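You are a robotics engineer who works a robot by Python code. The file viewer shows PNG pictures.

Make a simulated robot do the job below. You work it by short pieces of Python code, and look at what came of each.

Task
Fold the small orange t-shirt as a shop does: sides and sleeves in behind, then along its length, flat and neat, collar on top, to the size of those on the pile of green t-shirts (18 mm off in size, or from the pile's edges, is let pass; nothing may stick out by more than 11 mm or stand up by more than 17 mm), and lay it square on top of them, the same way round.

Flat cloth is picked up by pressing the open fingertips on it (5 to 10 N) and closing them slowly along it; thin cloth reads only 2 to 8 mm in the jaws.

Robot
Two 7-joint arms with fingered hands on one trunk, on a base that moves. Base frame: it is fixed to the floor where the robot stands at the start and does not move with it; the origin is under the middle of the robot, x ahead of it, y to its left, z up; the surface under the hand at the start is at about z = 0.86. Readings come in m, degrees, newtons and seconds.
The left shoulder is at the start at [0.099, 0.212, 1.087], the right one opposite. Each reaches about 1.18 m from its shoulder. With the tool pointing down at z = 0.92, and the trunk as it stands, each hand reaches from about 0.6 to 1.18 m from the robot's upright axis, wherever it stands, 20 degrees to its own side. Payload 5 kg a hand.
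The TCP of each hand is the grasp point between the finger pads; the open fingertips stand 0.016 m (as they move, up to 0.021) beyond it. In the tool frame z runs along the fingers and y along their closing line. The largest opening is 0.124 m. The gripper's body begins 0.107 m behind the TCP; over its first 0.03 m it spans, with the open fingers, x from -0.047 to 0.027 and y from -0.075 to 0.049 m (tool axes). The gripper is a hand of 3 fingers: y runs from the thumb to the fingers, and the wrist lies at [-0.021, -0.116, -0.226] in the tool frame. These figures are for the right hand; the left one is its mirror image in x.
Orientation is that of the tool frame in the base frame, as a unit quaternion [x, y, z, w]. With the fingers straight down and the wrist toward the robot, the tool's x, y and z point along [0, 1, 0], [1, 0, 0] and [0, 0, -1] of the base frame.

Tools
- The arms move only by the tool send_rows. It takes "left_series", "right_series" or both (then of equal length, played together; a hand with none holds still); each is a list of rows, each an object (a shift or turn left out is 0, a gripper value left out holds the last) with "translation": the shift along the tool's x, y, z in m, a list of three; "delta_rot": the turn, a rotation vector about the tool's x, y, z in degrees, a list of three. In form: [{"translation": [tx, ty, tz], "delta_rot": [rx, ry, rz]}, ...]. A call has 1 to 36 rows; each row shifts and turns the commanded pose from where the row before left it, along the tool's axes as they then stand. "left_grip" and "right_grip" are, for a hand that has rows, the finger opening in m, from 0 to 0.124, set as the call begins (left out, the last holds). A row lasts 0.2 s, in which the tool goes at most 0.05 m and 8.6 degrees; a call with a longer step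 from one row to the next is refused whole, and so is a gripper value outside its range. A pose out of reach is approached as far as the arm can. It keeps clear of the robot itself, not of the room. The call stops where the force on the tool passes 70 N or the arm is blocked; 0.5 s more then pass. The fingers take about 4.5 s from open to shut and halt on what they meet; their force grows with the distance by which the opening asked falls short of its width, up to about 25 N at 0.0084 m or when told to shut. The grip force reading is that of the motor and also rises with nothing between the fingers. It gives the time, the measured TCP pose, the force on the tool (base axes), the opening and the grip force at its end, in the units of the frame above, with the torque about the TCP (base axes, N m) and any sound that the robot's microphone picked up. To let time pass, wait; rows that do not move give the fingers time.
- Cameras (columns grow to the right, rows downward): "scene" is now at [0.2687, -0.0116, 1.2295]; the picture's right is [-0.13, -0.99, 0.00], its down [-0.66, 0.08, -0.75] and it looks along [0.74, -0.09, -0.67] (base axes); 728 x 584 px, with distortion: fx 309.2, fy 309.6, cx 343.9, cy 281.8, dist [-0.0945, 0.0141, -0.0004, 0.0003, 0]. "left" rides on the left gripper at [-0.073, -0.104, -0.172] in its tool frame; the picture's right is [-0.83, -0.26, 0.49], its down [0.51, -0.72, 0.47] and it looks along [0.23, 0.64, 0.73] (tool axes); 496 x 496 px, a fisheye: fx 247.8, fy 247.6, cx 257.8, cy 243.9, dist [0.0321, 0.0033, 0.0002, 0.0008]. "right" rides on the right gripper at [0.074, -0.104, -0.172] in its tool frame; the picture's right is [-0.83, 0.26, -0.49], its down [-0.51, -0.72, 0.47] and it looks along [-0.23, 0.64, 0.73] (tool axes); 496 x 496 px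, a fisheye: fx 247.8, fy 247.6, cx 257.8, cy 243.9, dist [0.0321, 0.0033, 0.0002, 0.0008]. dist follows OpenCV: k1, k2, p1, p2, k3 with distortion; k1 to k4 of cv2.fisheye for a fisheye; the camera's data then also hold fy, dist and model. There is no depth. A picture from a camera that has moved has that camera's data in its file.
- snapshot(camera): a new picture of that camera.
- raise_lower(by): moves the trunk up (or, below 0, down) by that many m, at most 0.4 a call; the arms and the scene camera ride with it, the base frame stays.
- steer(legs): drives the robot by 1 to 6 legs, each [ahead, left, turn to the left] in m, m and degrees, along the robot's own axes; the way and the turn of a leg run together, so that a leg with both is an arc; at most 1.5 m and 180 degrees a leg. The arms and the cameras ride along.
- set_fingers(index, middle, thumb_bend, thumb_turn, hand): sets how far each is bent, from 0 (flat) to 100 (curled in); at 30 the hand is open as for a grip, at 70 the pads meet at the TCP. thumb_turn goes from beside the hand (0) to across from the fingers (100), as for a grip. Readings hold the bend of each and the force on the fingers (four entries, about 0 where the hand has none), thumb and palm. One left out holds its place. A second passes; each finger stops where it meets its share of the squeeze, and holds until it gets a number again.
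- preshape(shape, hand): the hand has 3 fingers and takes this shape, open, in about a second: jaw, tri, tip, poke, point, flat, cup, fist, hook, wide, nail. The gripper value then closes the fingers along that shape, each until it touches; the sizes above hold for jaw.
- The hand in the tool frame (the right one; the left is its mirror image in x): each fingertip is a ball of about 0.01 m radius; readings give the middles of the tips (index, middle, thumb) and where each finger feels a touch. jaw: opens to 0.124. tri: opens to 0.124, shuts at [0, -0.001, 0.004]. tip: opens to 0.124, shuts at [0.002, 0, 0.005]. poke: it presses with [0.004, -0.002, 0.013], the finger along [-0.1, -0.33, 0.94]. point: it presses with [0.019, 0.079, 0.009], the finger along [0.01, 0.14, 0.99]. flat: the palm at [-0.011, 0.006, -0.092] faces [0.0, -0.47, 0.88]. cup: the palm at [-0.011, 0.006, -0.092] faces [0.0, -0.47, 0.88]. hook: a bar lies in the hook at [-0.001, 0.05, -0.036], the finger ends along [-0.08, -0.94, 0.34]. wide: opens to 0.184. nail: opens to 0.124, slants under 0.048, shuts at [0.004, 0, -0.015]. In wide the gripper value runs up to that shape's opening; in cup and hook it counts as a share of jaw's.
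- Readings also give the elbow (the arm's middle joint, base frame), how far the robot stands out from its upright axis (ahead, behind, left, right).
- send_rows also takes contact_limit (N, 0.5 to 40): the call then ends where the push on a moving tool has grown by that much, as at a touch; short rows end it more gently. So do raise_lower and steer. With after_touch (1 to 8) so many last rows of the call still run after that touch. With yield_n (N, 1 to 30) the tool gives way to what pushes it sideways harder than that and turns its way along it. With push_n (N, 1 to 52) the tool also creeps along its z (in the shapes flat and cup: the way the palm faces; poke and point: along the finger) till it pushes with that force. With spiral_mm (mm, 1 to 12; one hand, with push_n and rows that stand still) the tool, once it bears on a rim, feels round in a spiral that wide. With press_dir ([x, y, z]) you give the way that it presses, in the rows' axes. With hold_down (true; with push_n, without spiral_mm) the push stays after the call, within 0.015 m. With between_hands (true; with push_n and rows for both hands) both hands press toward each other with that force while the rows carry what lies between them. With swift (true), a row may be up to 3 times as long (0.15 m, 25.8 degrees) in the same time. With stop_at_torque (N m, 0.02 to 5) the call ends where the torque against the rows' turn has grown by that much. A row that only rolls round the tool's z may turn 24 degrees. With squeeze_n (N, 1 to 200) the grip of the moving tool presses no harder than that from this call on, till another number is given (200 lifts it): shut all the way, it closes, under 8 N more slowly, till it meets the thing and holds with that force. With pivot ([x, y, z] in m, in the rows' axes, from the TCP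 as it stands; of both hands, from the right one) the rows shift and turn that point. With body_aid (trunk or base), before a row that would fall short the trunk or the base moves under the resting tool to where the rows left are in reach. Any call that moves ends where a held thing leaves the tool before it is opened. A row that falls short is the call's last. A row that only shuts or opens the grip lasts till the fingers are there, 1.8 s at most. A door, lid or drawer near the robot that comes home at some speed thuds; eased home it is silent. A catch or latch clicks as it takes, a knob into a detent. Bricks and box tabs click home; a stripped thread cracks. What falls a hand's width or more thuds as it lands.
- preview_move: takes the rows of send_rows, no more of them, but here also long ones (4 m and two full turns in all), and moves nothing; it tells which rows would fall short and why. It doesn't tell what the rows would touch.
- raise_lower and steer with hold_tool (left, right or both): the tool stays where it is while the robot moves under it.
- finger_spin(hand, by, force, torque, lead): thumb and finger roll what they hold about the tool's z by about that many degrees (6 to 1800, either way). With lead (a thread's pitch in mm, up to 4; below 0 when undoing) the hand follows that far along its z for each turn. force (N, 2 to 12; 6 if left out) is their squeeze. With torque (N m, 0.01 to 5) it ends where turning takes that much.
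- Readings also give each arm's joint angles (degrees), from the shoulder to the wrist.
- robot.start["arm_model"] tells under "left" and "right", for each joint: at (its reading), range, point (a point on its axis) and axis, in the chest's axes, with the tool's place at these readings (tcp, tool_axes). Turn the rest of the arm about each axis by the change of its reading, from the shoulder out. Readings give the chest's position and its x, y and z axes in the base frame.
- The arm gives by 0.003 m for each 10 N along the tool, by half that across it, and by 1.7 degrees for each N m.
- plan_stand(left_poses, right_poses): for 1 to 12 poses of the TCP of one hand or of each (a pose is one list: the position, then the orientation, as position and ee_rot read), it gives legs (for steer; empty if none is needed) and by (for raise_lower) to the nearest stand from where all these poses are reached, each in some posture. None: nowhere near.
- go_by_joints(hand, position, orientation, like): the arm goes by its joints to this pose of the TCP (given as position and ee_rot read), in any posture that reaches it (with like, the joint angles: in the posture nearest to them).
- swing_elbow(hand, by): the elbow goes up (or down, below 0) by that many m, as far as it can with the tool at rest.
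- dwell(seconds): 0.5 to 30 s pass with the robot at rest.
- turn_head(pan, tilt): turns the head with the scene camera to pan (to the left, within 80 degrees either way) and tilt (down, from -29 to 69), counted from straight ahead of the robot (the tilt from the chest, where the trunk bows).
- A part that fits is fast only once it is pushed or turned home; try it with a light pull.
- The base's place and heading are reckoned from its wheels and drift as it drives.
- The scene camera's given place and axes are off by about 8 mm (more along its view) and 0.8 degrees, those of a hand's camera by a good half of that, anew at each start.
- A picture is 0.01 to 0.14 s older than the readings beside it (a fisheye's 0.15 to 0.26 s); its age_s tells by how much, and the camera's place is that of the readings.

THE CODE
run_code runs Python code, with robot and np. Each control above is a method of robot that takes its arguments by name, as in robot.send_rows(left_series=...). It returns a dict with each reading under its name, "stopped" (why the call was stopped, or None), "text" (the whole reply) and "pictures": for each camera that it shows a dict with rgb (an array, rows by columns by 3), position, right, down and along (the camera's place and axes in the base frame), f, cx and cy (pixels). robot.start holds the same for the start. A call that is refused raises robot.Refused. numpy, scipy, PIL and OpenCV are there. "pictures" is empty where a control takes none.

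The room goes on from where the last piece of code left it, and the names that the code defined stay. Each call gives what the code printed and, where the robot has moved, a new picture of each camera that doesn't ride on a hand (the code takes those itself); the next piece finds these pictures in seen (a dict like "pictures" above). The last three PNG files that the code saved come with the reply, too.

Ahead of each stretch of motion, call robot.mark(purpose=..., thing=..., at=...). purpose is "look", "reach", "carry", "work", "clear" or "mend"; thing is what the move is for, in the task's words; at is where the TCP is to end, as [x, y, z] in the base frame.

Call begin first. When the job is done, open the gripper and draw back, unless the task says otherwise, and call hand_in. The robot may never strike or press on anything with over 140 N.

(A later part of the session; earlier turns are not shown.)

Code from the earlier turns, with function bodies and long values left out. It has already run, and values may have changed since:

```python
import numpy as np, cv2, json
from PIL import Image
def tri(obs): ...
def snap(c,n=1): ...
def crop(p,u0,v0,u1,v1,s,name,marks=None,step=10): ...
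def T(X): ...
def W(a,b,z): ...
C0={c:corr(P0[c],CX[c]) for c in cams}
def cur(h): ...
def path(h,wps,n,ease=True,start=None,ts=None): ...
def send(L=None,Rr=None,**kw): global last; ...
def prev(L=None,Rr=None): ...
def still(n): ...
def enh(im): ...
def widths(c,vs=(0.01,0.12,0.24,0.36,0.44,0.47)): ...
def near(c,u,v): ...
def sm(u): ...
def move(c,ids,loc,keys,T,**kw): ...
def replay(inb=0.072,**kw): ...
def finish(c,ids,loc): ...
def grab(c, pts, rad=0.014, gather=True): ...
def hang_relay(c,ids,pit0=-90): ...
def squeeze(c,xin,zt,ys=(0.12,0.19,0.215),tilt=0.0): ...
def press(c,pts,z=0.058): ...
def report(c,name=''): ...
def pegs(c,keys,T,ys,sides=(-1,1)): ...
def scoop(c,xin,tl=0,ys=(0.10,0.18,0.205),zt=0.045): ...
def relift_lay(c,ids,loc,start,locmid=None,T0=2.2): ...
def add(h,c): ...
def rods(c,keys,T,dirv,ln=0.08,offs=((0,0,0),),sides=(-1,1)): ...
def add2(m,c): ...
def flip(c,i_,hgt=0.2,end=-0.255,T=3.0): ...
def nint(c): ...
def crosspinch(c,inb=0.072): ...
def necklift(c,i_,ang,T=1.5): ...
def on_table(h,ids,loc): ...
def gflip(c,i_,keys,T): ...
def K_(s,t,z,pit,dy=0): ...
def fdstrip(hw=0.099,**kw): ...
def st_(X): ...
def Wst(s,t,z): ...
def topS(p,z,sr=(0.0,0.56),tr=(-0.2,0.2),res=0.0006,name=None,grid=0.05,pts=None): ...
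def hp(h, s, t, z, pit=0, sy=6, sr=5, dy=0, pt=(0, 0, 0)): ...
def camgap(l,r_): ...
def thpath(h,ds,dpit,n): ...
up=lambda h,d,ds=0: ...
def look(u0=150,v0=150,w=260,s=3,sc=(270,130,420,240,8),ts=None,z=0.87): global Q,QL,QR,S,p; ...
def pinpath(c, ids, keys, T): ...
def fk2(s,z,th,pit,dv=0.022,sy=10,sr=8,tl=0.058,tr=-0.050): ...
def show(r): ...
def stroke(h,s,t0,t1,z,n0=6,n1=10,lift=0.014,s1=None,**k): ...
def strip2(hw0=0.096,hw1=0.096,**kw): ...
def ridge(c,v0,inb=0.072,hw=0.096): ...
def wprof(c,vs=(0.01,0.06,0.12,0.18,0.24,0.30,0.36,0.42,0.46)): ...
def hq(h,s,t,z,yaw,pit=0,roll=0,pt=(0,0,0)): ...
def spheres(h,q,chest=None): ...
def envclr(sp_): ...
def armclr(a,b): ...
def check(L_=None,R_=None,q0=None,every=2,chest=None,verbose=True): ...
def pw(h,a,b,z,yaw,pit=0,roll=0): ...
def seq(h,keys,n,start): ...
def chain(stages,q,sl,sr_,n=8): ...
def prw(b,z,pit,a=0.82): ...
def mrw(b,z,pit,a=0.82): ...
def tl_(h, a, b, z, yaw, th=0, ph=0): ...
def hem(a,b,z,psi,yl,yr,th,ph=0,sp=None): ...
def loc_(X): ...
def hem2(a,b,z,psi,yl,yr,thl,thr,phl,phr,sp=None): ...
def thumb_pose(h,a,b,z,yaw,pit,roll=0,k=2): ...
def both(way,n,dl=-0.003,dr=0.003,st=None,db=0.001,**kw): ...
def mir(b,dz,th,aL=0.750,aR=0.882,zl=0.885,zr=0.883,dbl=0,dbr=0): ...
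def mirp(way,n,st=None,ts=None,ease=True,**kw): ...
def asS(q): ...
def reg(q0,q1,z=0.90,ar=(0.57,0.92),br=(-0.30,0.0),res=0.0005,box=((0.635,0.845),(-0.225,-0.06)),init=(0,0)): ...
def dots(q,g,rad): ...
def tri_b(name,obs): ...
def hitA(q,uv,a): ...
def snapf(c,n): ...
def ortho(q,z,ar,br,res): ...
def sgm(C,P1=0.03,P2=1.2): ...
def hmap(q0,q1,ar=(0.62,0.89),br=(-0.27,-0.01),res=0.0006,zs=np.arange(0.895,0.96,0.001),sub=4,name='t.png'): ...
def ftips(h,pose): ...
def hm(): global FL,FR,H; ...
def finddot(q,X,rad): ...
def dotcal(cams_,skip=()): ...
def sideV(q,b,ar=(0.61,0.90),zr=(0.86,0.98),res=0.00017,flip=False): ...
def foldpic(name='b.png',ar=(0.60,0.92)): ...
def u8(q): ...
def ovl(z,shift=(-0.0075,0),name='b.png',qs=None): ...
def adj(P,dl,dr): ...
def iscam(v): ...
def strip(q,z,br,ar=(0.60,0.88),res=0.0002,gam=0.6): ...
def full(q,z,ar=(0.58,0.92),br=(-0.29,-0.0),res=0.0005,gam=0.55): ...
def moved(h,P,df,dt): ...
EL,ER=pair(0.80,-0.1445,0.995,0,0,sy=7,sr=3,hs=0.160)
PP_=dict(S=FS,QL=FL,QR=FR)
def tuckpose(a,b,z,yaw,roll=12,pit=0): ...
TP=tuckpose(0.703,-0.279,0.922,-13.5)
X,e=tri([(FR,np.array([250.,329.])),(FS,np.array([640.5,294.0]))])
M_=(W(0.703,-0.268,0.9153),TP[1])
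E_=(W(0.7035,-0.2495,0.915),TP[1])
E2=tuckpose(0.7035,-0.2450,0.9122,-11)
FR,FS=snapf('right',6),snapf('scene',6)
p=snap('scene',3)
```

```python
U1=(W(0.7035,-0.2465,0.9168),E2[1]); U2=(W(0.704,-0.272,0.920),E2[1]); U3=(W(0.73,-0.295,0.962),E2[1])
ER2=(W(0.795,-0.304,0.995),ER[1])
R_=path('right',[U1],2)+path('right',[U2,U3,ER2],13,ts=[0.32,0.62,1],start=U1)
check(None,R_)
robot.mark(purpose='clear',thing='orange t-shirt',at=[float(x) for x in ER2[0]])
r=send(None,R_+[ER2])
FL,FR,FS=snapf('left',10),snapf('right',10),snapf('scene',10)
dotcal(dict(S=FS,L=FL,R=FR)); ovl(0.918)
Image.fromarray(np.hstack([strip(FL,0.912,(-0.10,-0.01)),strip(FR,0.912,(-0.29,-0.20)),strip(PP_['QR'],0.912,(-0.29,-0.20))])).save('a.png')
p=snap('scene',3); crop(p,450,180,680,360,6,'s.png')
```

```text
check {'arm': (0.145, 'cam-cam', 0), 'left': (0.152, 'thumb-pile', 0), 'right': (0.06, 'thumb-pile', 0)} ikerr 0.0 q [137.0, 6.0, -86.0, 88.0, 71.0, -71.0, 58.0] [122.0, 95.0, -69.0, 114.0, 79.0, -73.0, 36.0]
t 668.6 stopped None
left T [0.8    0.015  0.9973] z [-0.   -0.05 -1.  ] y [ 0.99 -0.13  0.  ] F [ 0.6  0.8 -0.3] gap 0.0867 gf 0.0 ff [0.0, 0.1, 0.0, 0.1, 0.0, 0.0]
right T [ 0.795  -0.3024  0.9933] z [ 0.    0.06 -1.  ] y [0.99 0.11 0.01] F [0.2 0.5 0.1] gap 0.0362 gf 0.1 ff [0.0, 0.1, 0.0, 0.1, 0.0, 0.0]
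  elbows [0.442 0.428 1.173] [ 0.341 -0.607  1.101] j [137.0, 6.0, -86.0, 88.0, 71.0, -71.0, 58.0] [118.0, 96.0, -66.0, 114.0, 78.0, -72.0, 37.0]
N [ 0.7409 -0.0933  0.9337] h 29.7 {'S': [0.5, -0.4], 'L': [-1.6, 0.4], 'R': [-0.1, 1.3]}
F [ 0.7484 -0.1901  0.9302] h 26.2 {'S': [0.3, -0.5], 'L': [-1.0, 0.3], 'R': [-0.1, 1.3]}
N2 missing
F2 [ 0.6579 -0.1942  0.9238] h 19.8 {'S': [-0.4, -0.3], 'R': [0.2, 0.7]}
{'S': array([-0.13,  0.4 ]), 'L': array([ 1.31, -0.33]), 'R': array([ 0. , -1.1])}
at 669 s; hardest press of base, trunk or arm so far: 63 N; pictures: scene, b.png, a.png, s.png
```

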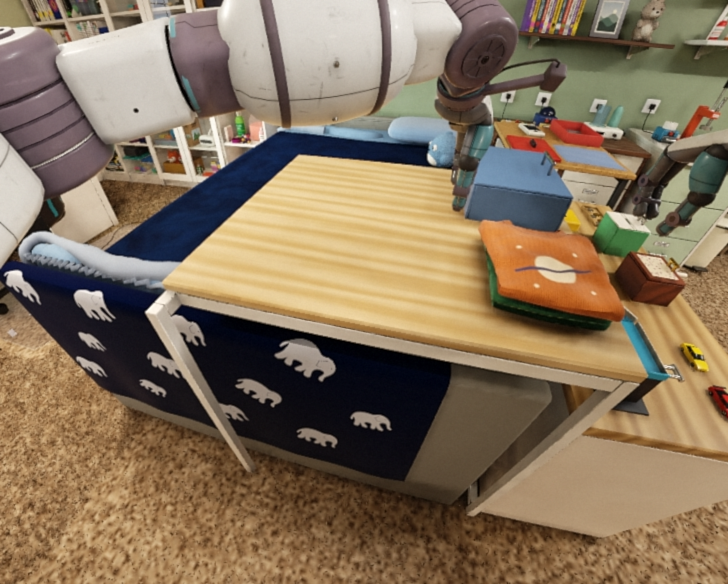

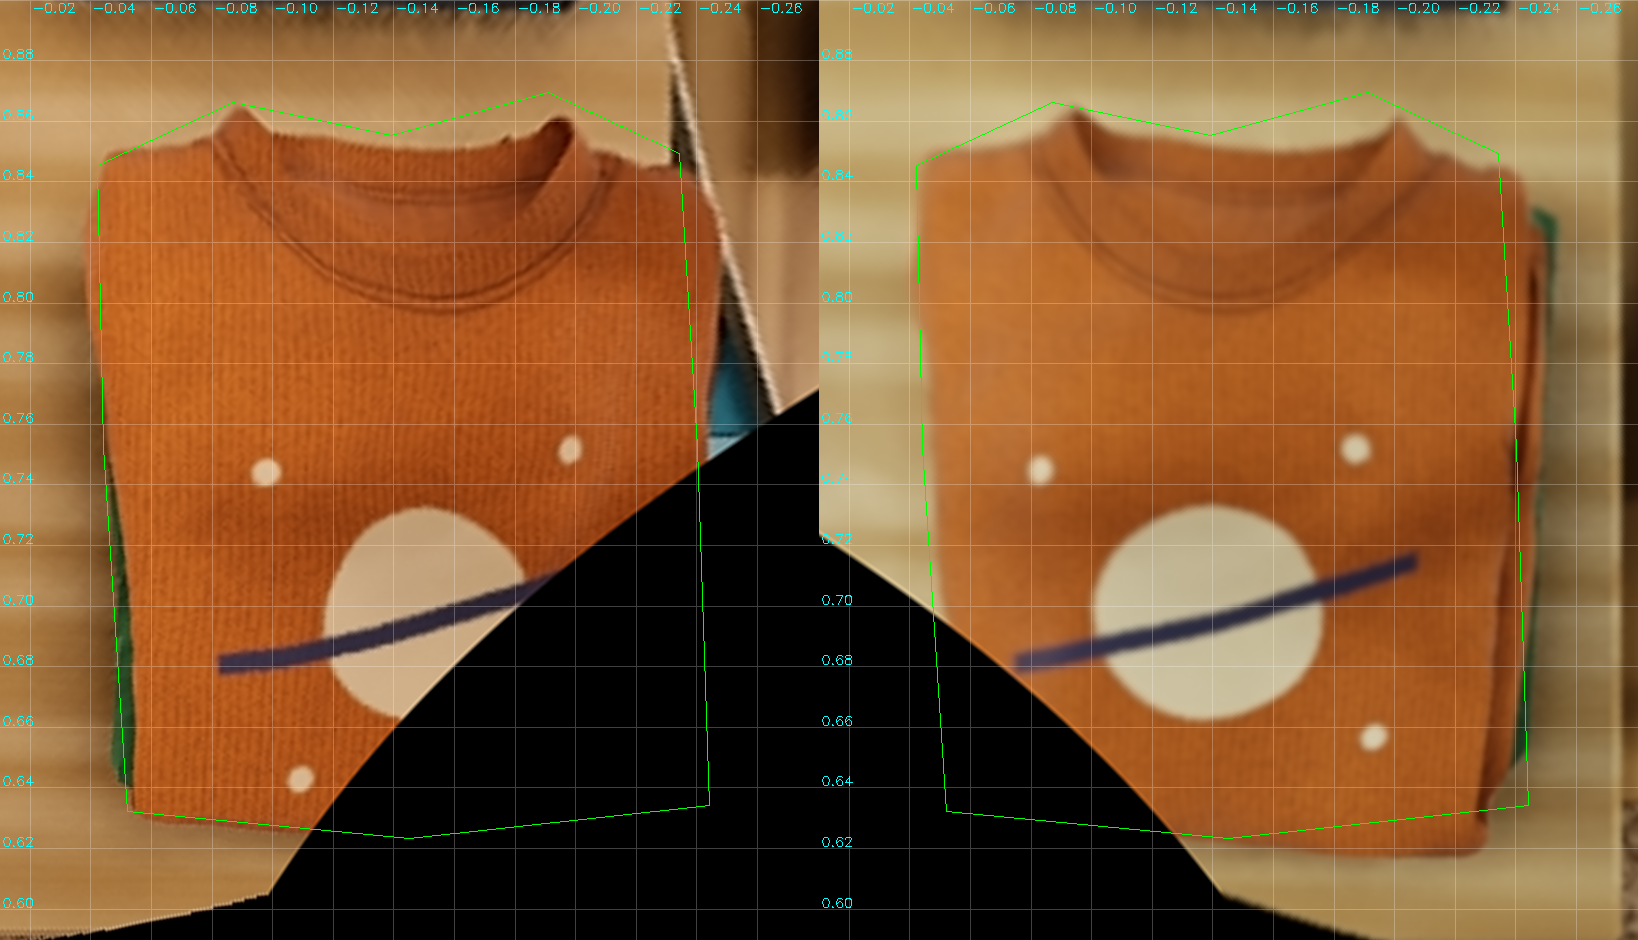

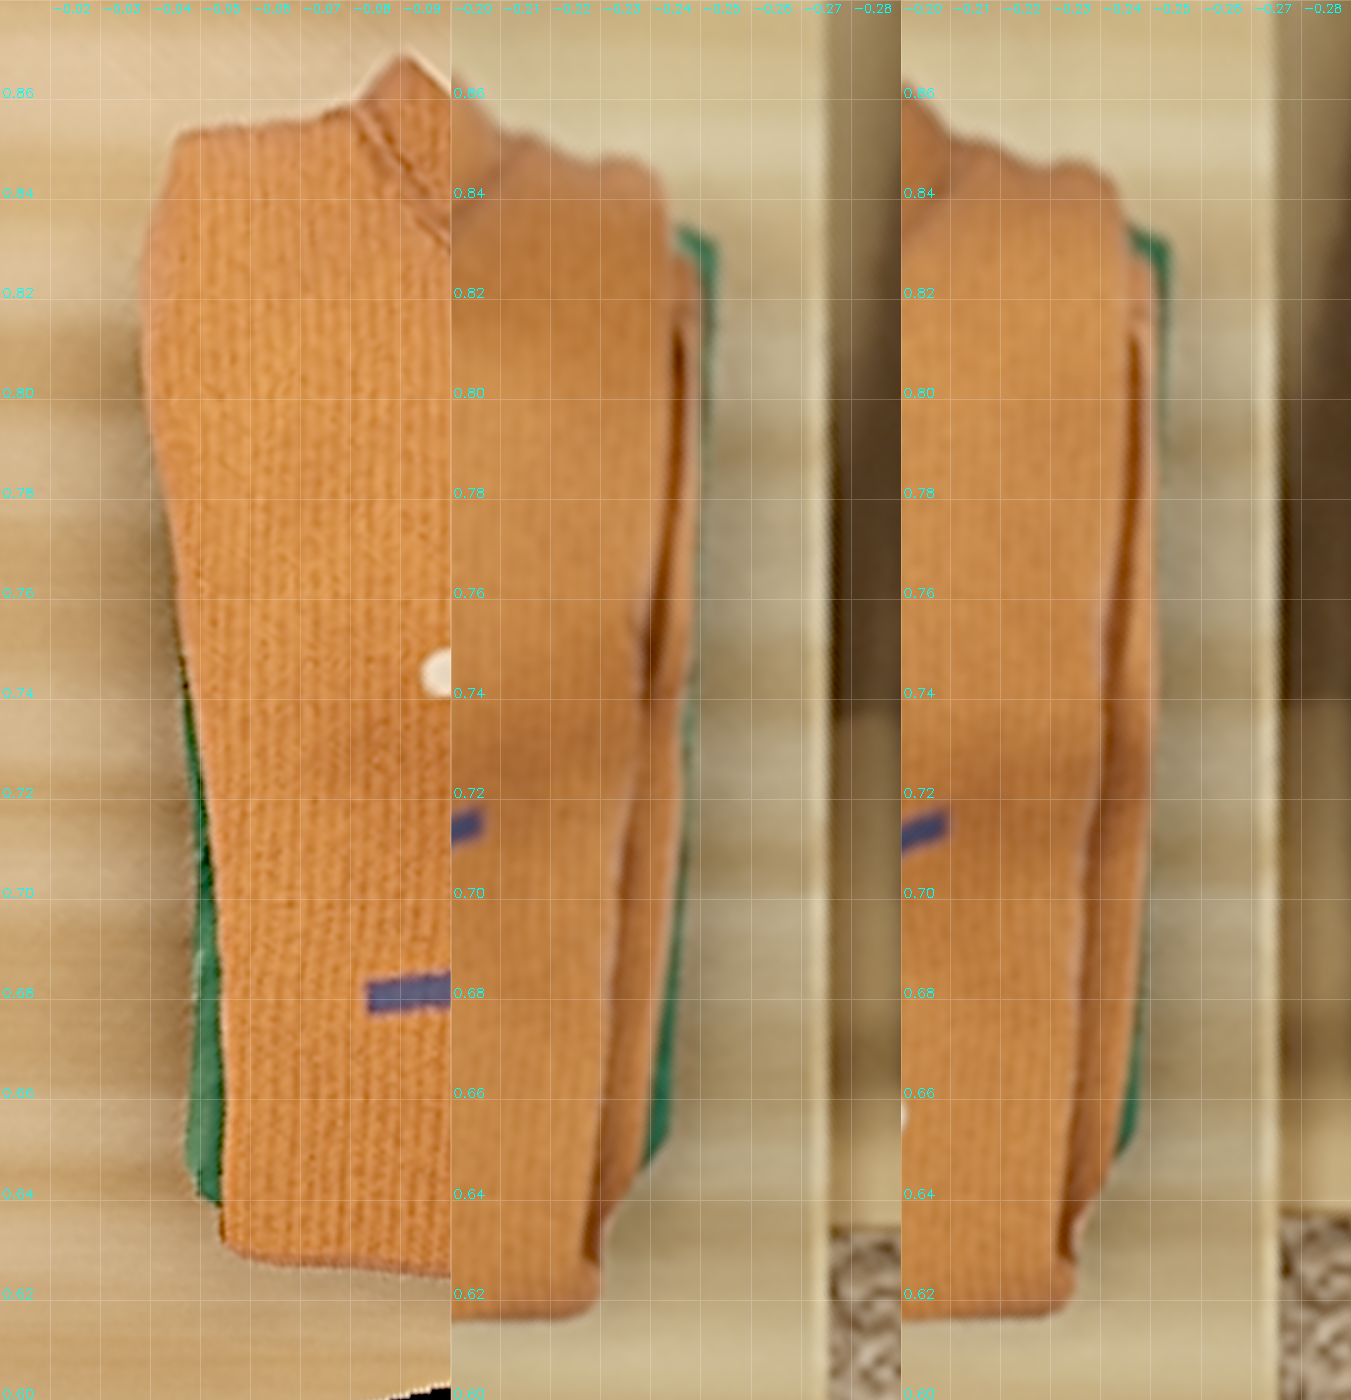

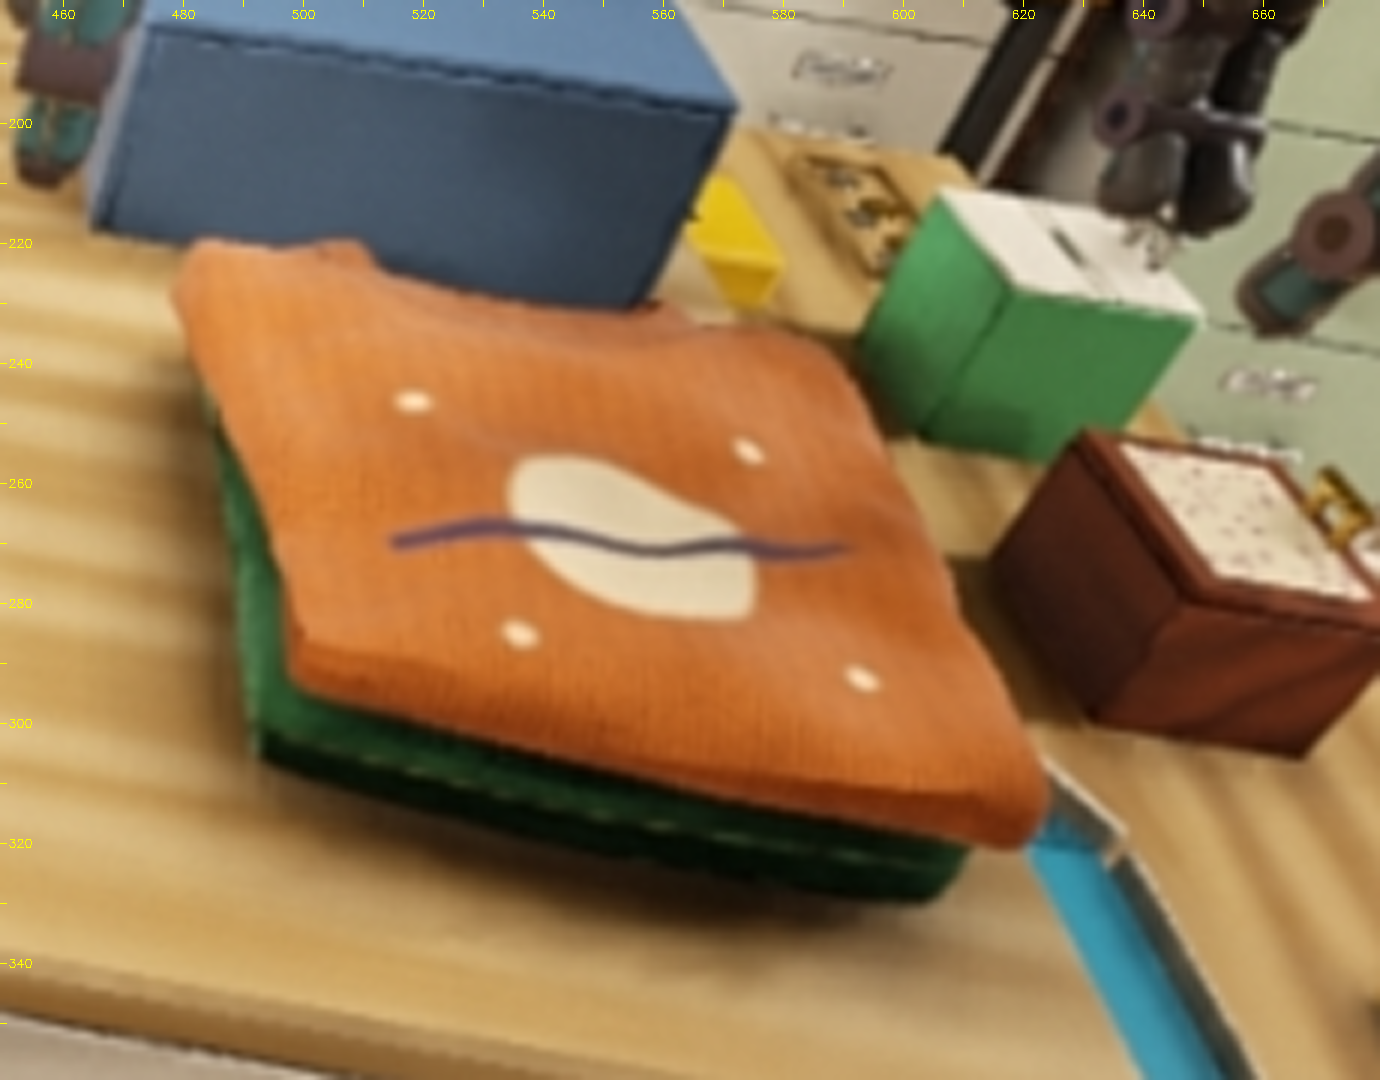

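```python
ZL=(W(0.76,0.11,1.07),cur('left')[1]); ZR=(W(0.76,-0.37,1.07),cur('right')[1])
L_=path('left',[ZL],10); R_=path('right',[ZR],10)
check(L_,R_); t_=prev(L_,R_)['text']
assert 'every row is in reach' in t_
robot.mark(purpose='clear',thing='orange t-shirt',at=[float(x) for x in ZR[0]])
r=send(L_+[ZL],R_+[ZR],left_grip=0.11,right_grip=0.11)
FL,FR,FS=snapf('left',10),snapf('right',10),snapf('scene',10)
dotcal(dict(S=FS,L=FL,R=FR))
Image.fromarray(np.hstack([full(FL,0.912,gam=0.7),full(FR,0.912,gam=0.7)])).save('b.png')
p=snap('scene',3); crop(p,450,180,680,360,6,'s.png')
Image.fromarray(np.hstack([C0['scene']['rgb'].astype(np.uint8),p['rgb'].astype(np.uint8)])).save('a.png')
```

```text
check {'arm': (0.182, 'cam-cam', 0), 'left': (0.158, 'thumb-pile', 0), 'right': (0.155, 'thumb-pile', 0)} ikerr 0.0 q [140.0, 17.0, -82.0, 95.0, 78.0, -75.0, 53.0] [123.0, 101.0, -60.0, 111.0, 86.0, -79.0, 28.0]
every row is in reach
left fingertips at the last pose, as now bent (base frame): [[0.787, -0.219, 1.066], [0.798, -0.198, 1.064], [0.698, -0.159, 1.066]]
right fingertips at the last pose, as now bent (base frame): [[0.593, -0.629, 1.065], [0.586, -0.651, 1.064], [0.536, -0.622, 1.066]]
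t 671.0 stopped None
left T [0.7591 0.1089 1.0705] z [-0.01 -0.06 -1.  ] y [ 0.99 -0.13 -0.  ] F [ 0.9  0.6 -0.5] gap 0.1101 gf 0.0 ff [0.0, 0.0, 0.0, 0.0, 0.1, 0.0]
right T [ 0.7597 -0.37    1.0695] z [ 0.    0.06 -1.  ] y [0.99 0.11 0.01] F [0.5 0.3 0. ] gap 0.1117 gf 0.0 ff [0.0, 0.1, 0.0, 0.1, 0.0, 0.0]
  elbows [0.39  0.505 1.203] [ 0.302 -0.62   1.102] j [140.0, 17.0, -82.0, 95.0, 78.0, -75.0, 53.0] [124.0, 100.0, -61.0, 111.0, 86.0, -80.0, 28.0]
N [ 0.7404 -0.093   0.933 ] h 29.0 {'S': [0.2, -0.1], 'L': [-0.7, -0.5], 'R': [-0.5, 0.7]}
F [ 0.7482 -0.1903  0.9295] h 25.5 {'S': [0.3, -0.1], 'L': [-0.7, -0.4], 'R': [-0.5, 0.7]}
N2 missing
F2 [ 0.6579 -0.1947  0.9236] h 19.6 {'S': [-0.1, -0.1], 'R': [0.0, 0.2]}
{'S': array([-0.15,  0.11]), 'L': array([0.75, 0.44]), 'R': array([ 0.34, -0.51])}
at 671 s; hardest press of base, trunk or arm so far: 63 N; pictures: scene, b.png, s.png, a.png
```

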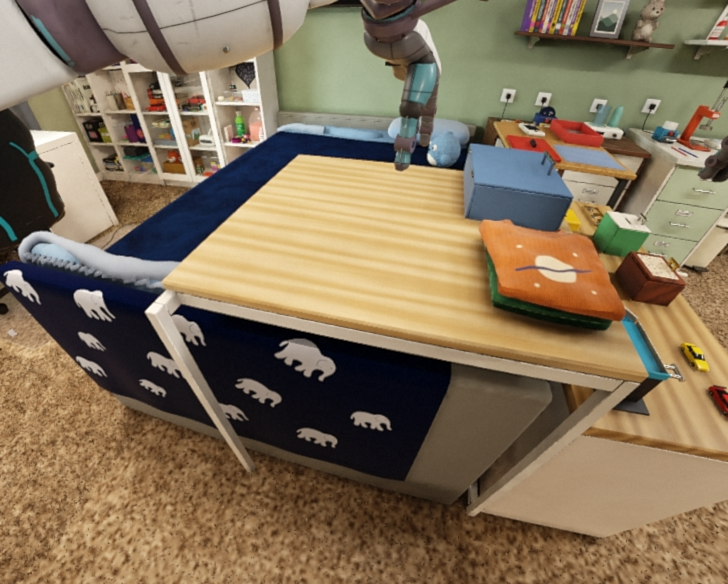

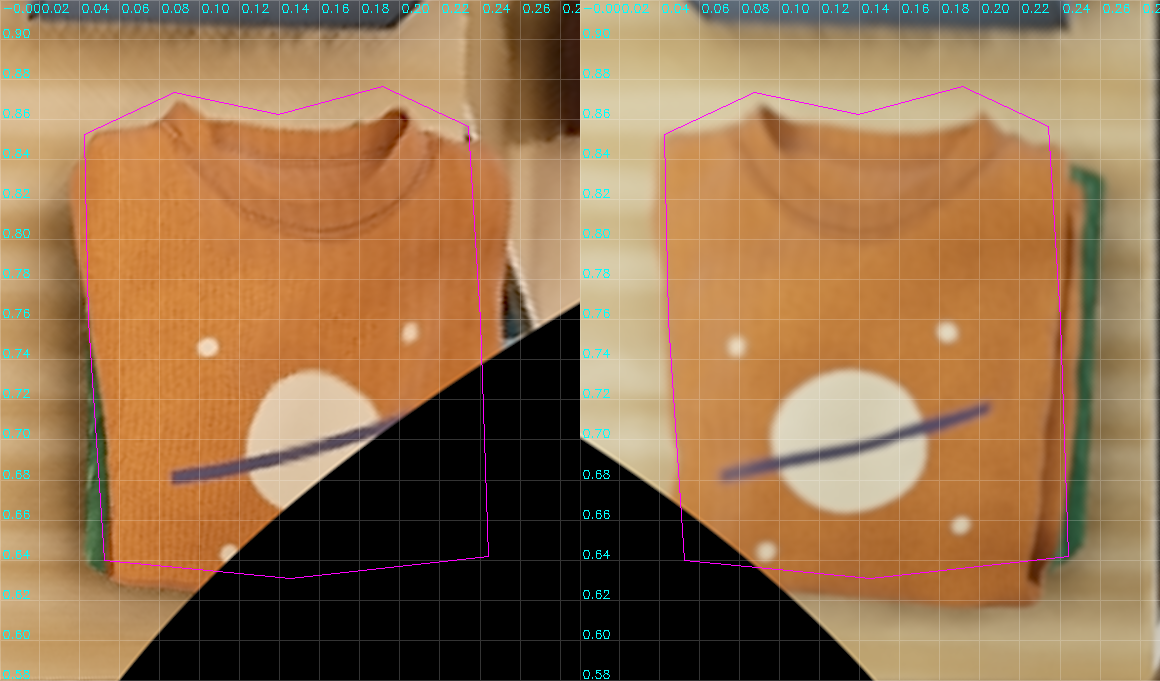

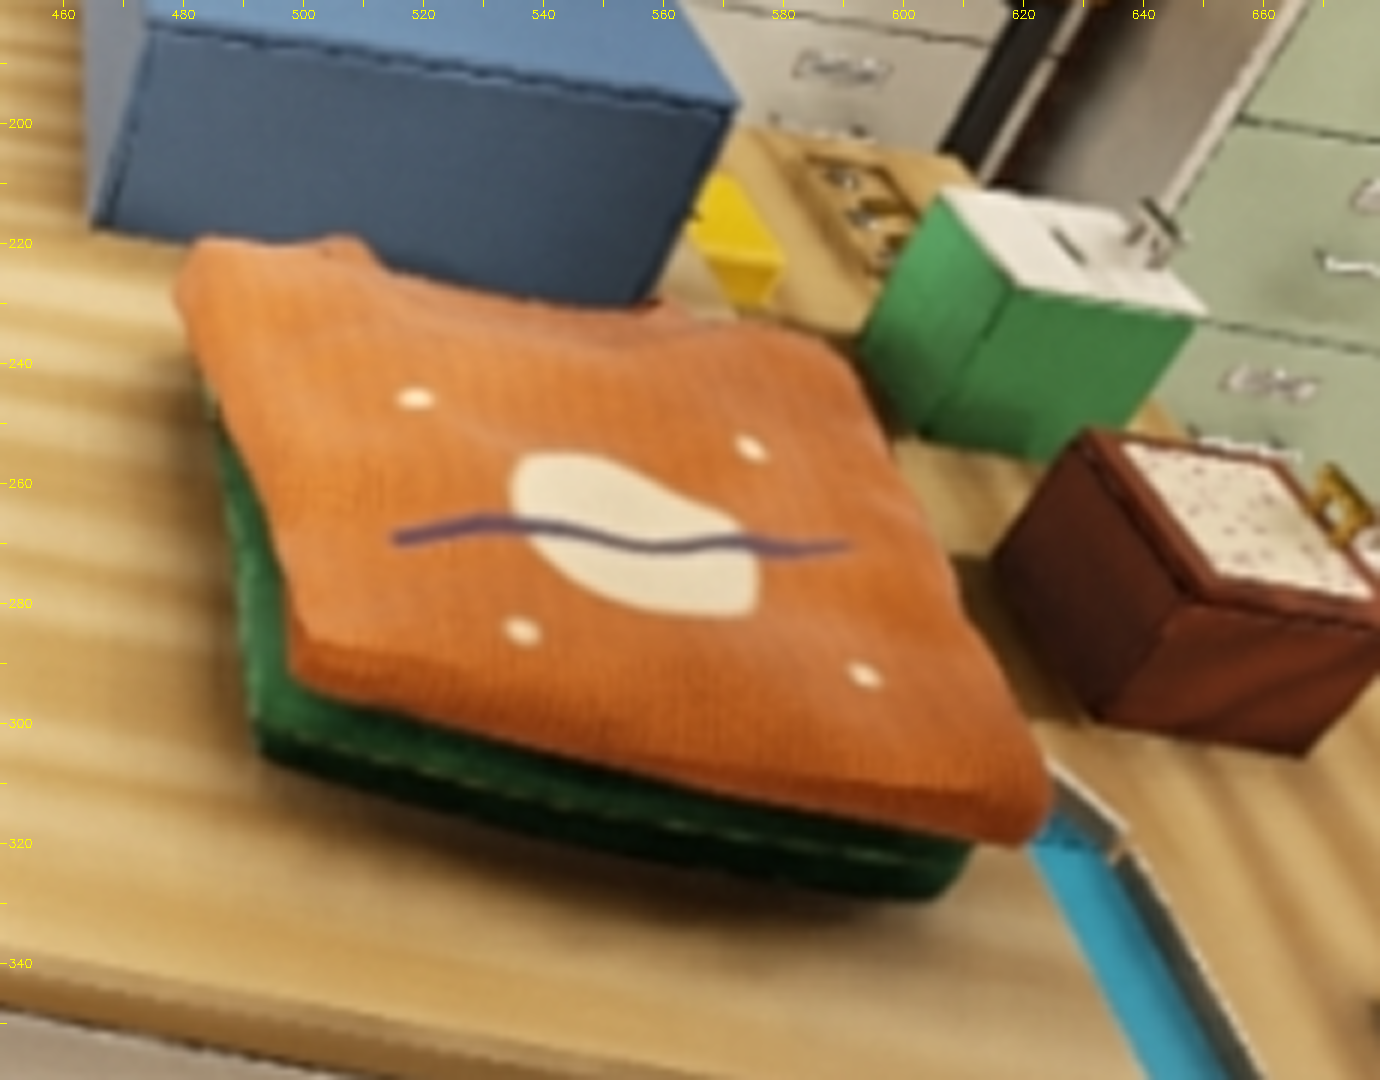

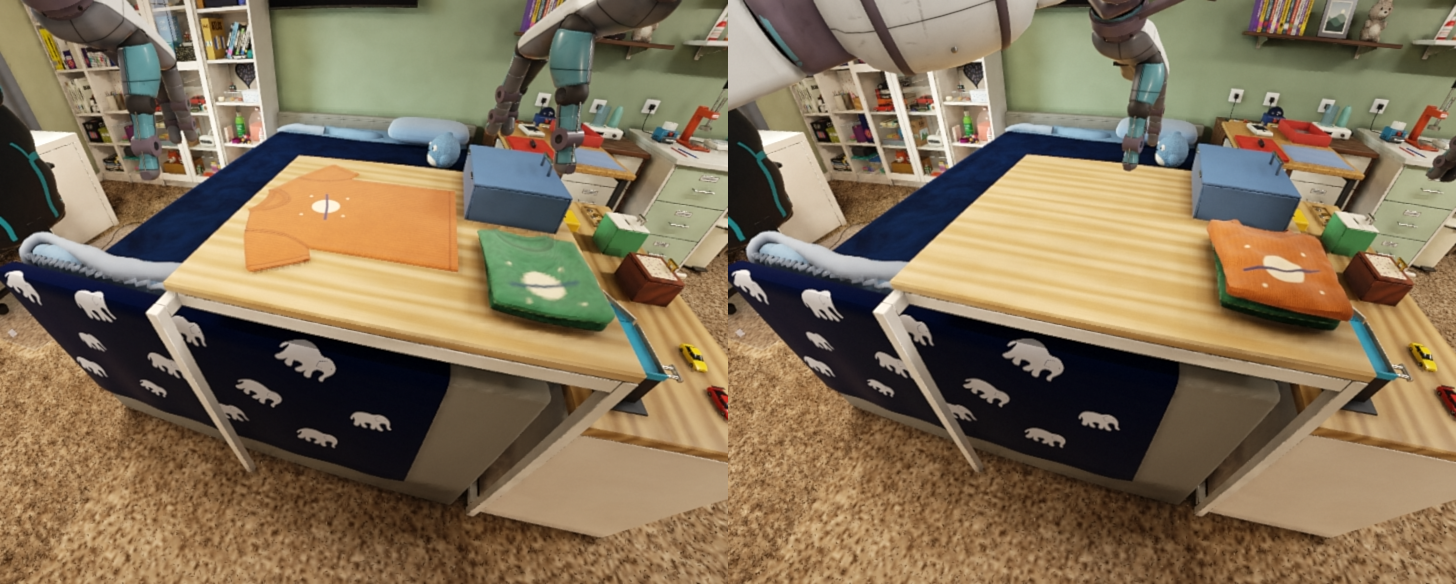

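Request:
hand_in()

```text
Handed in.
```

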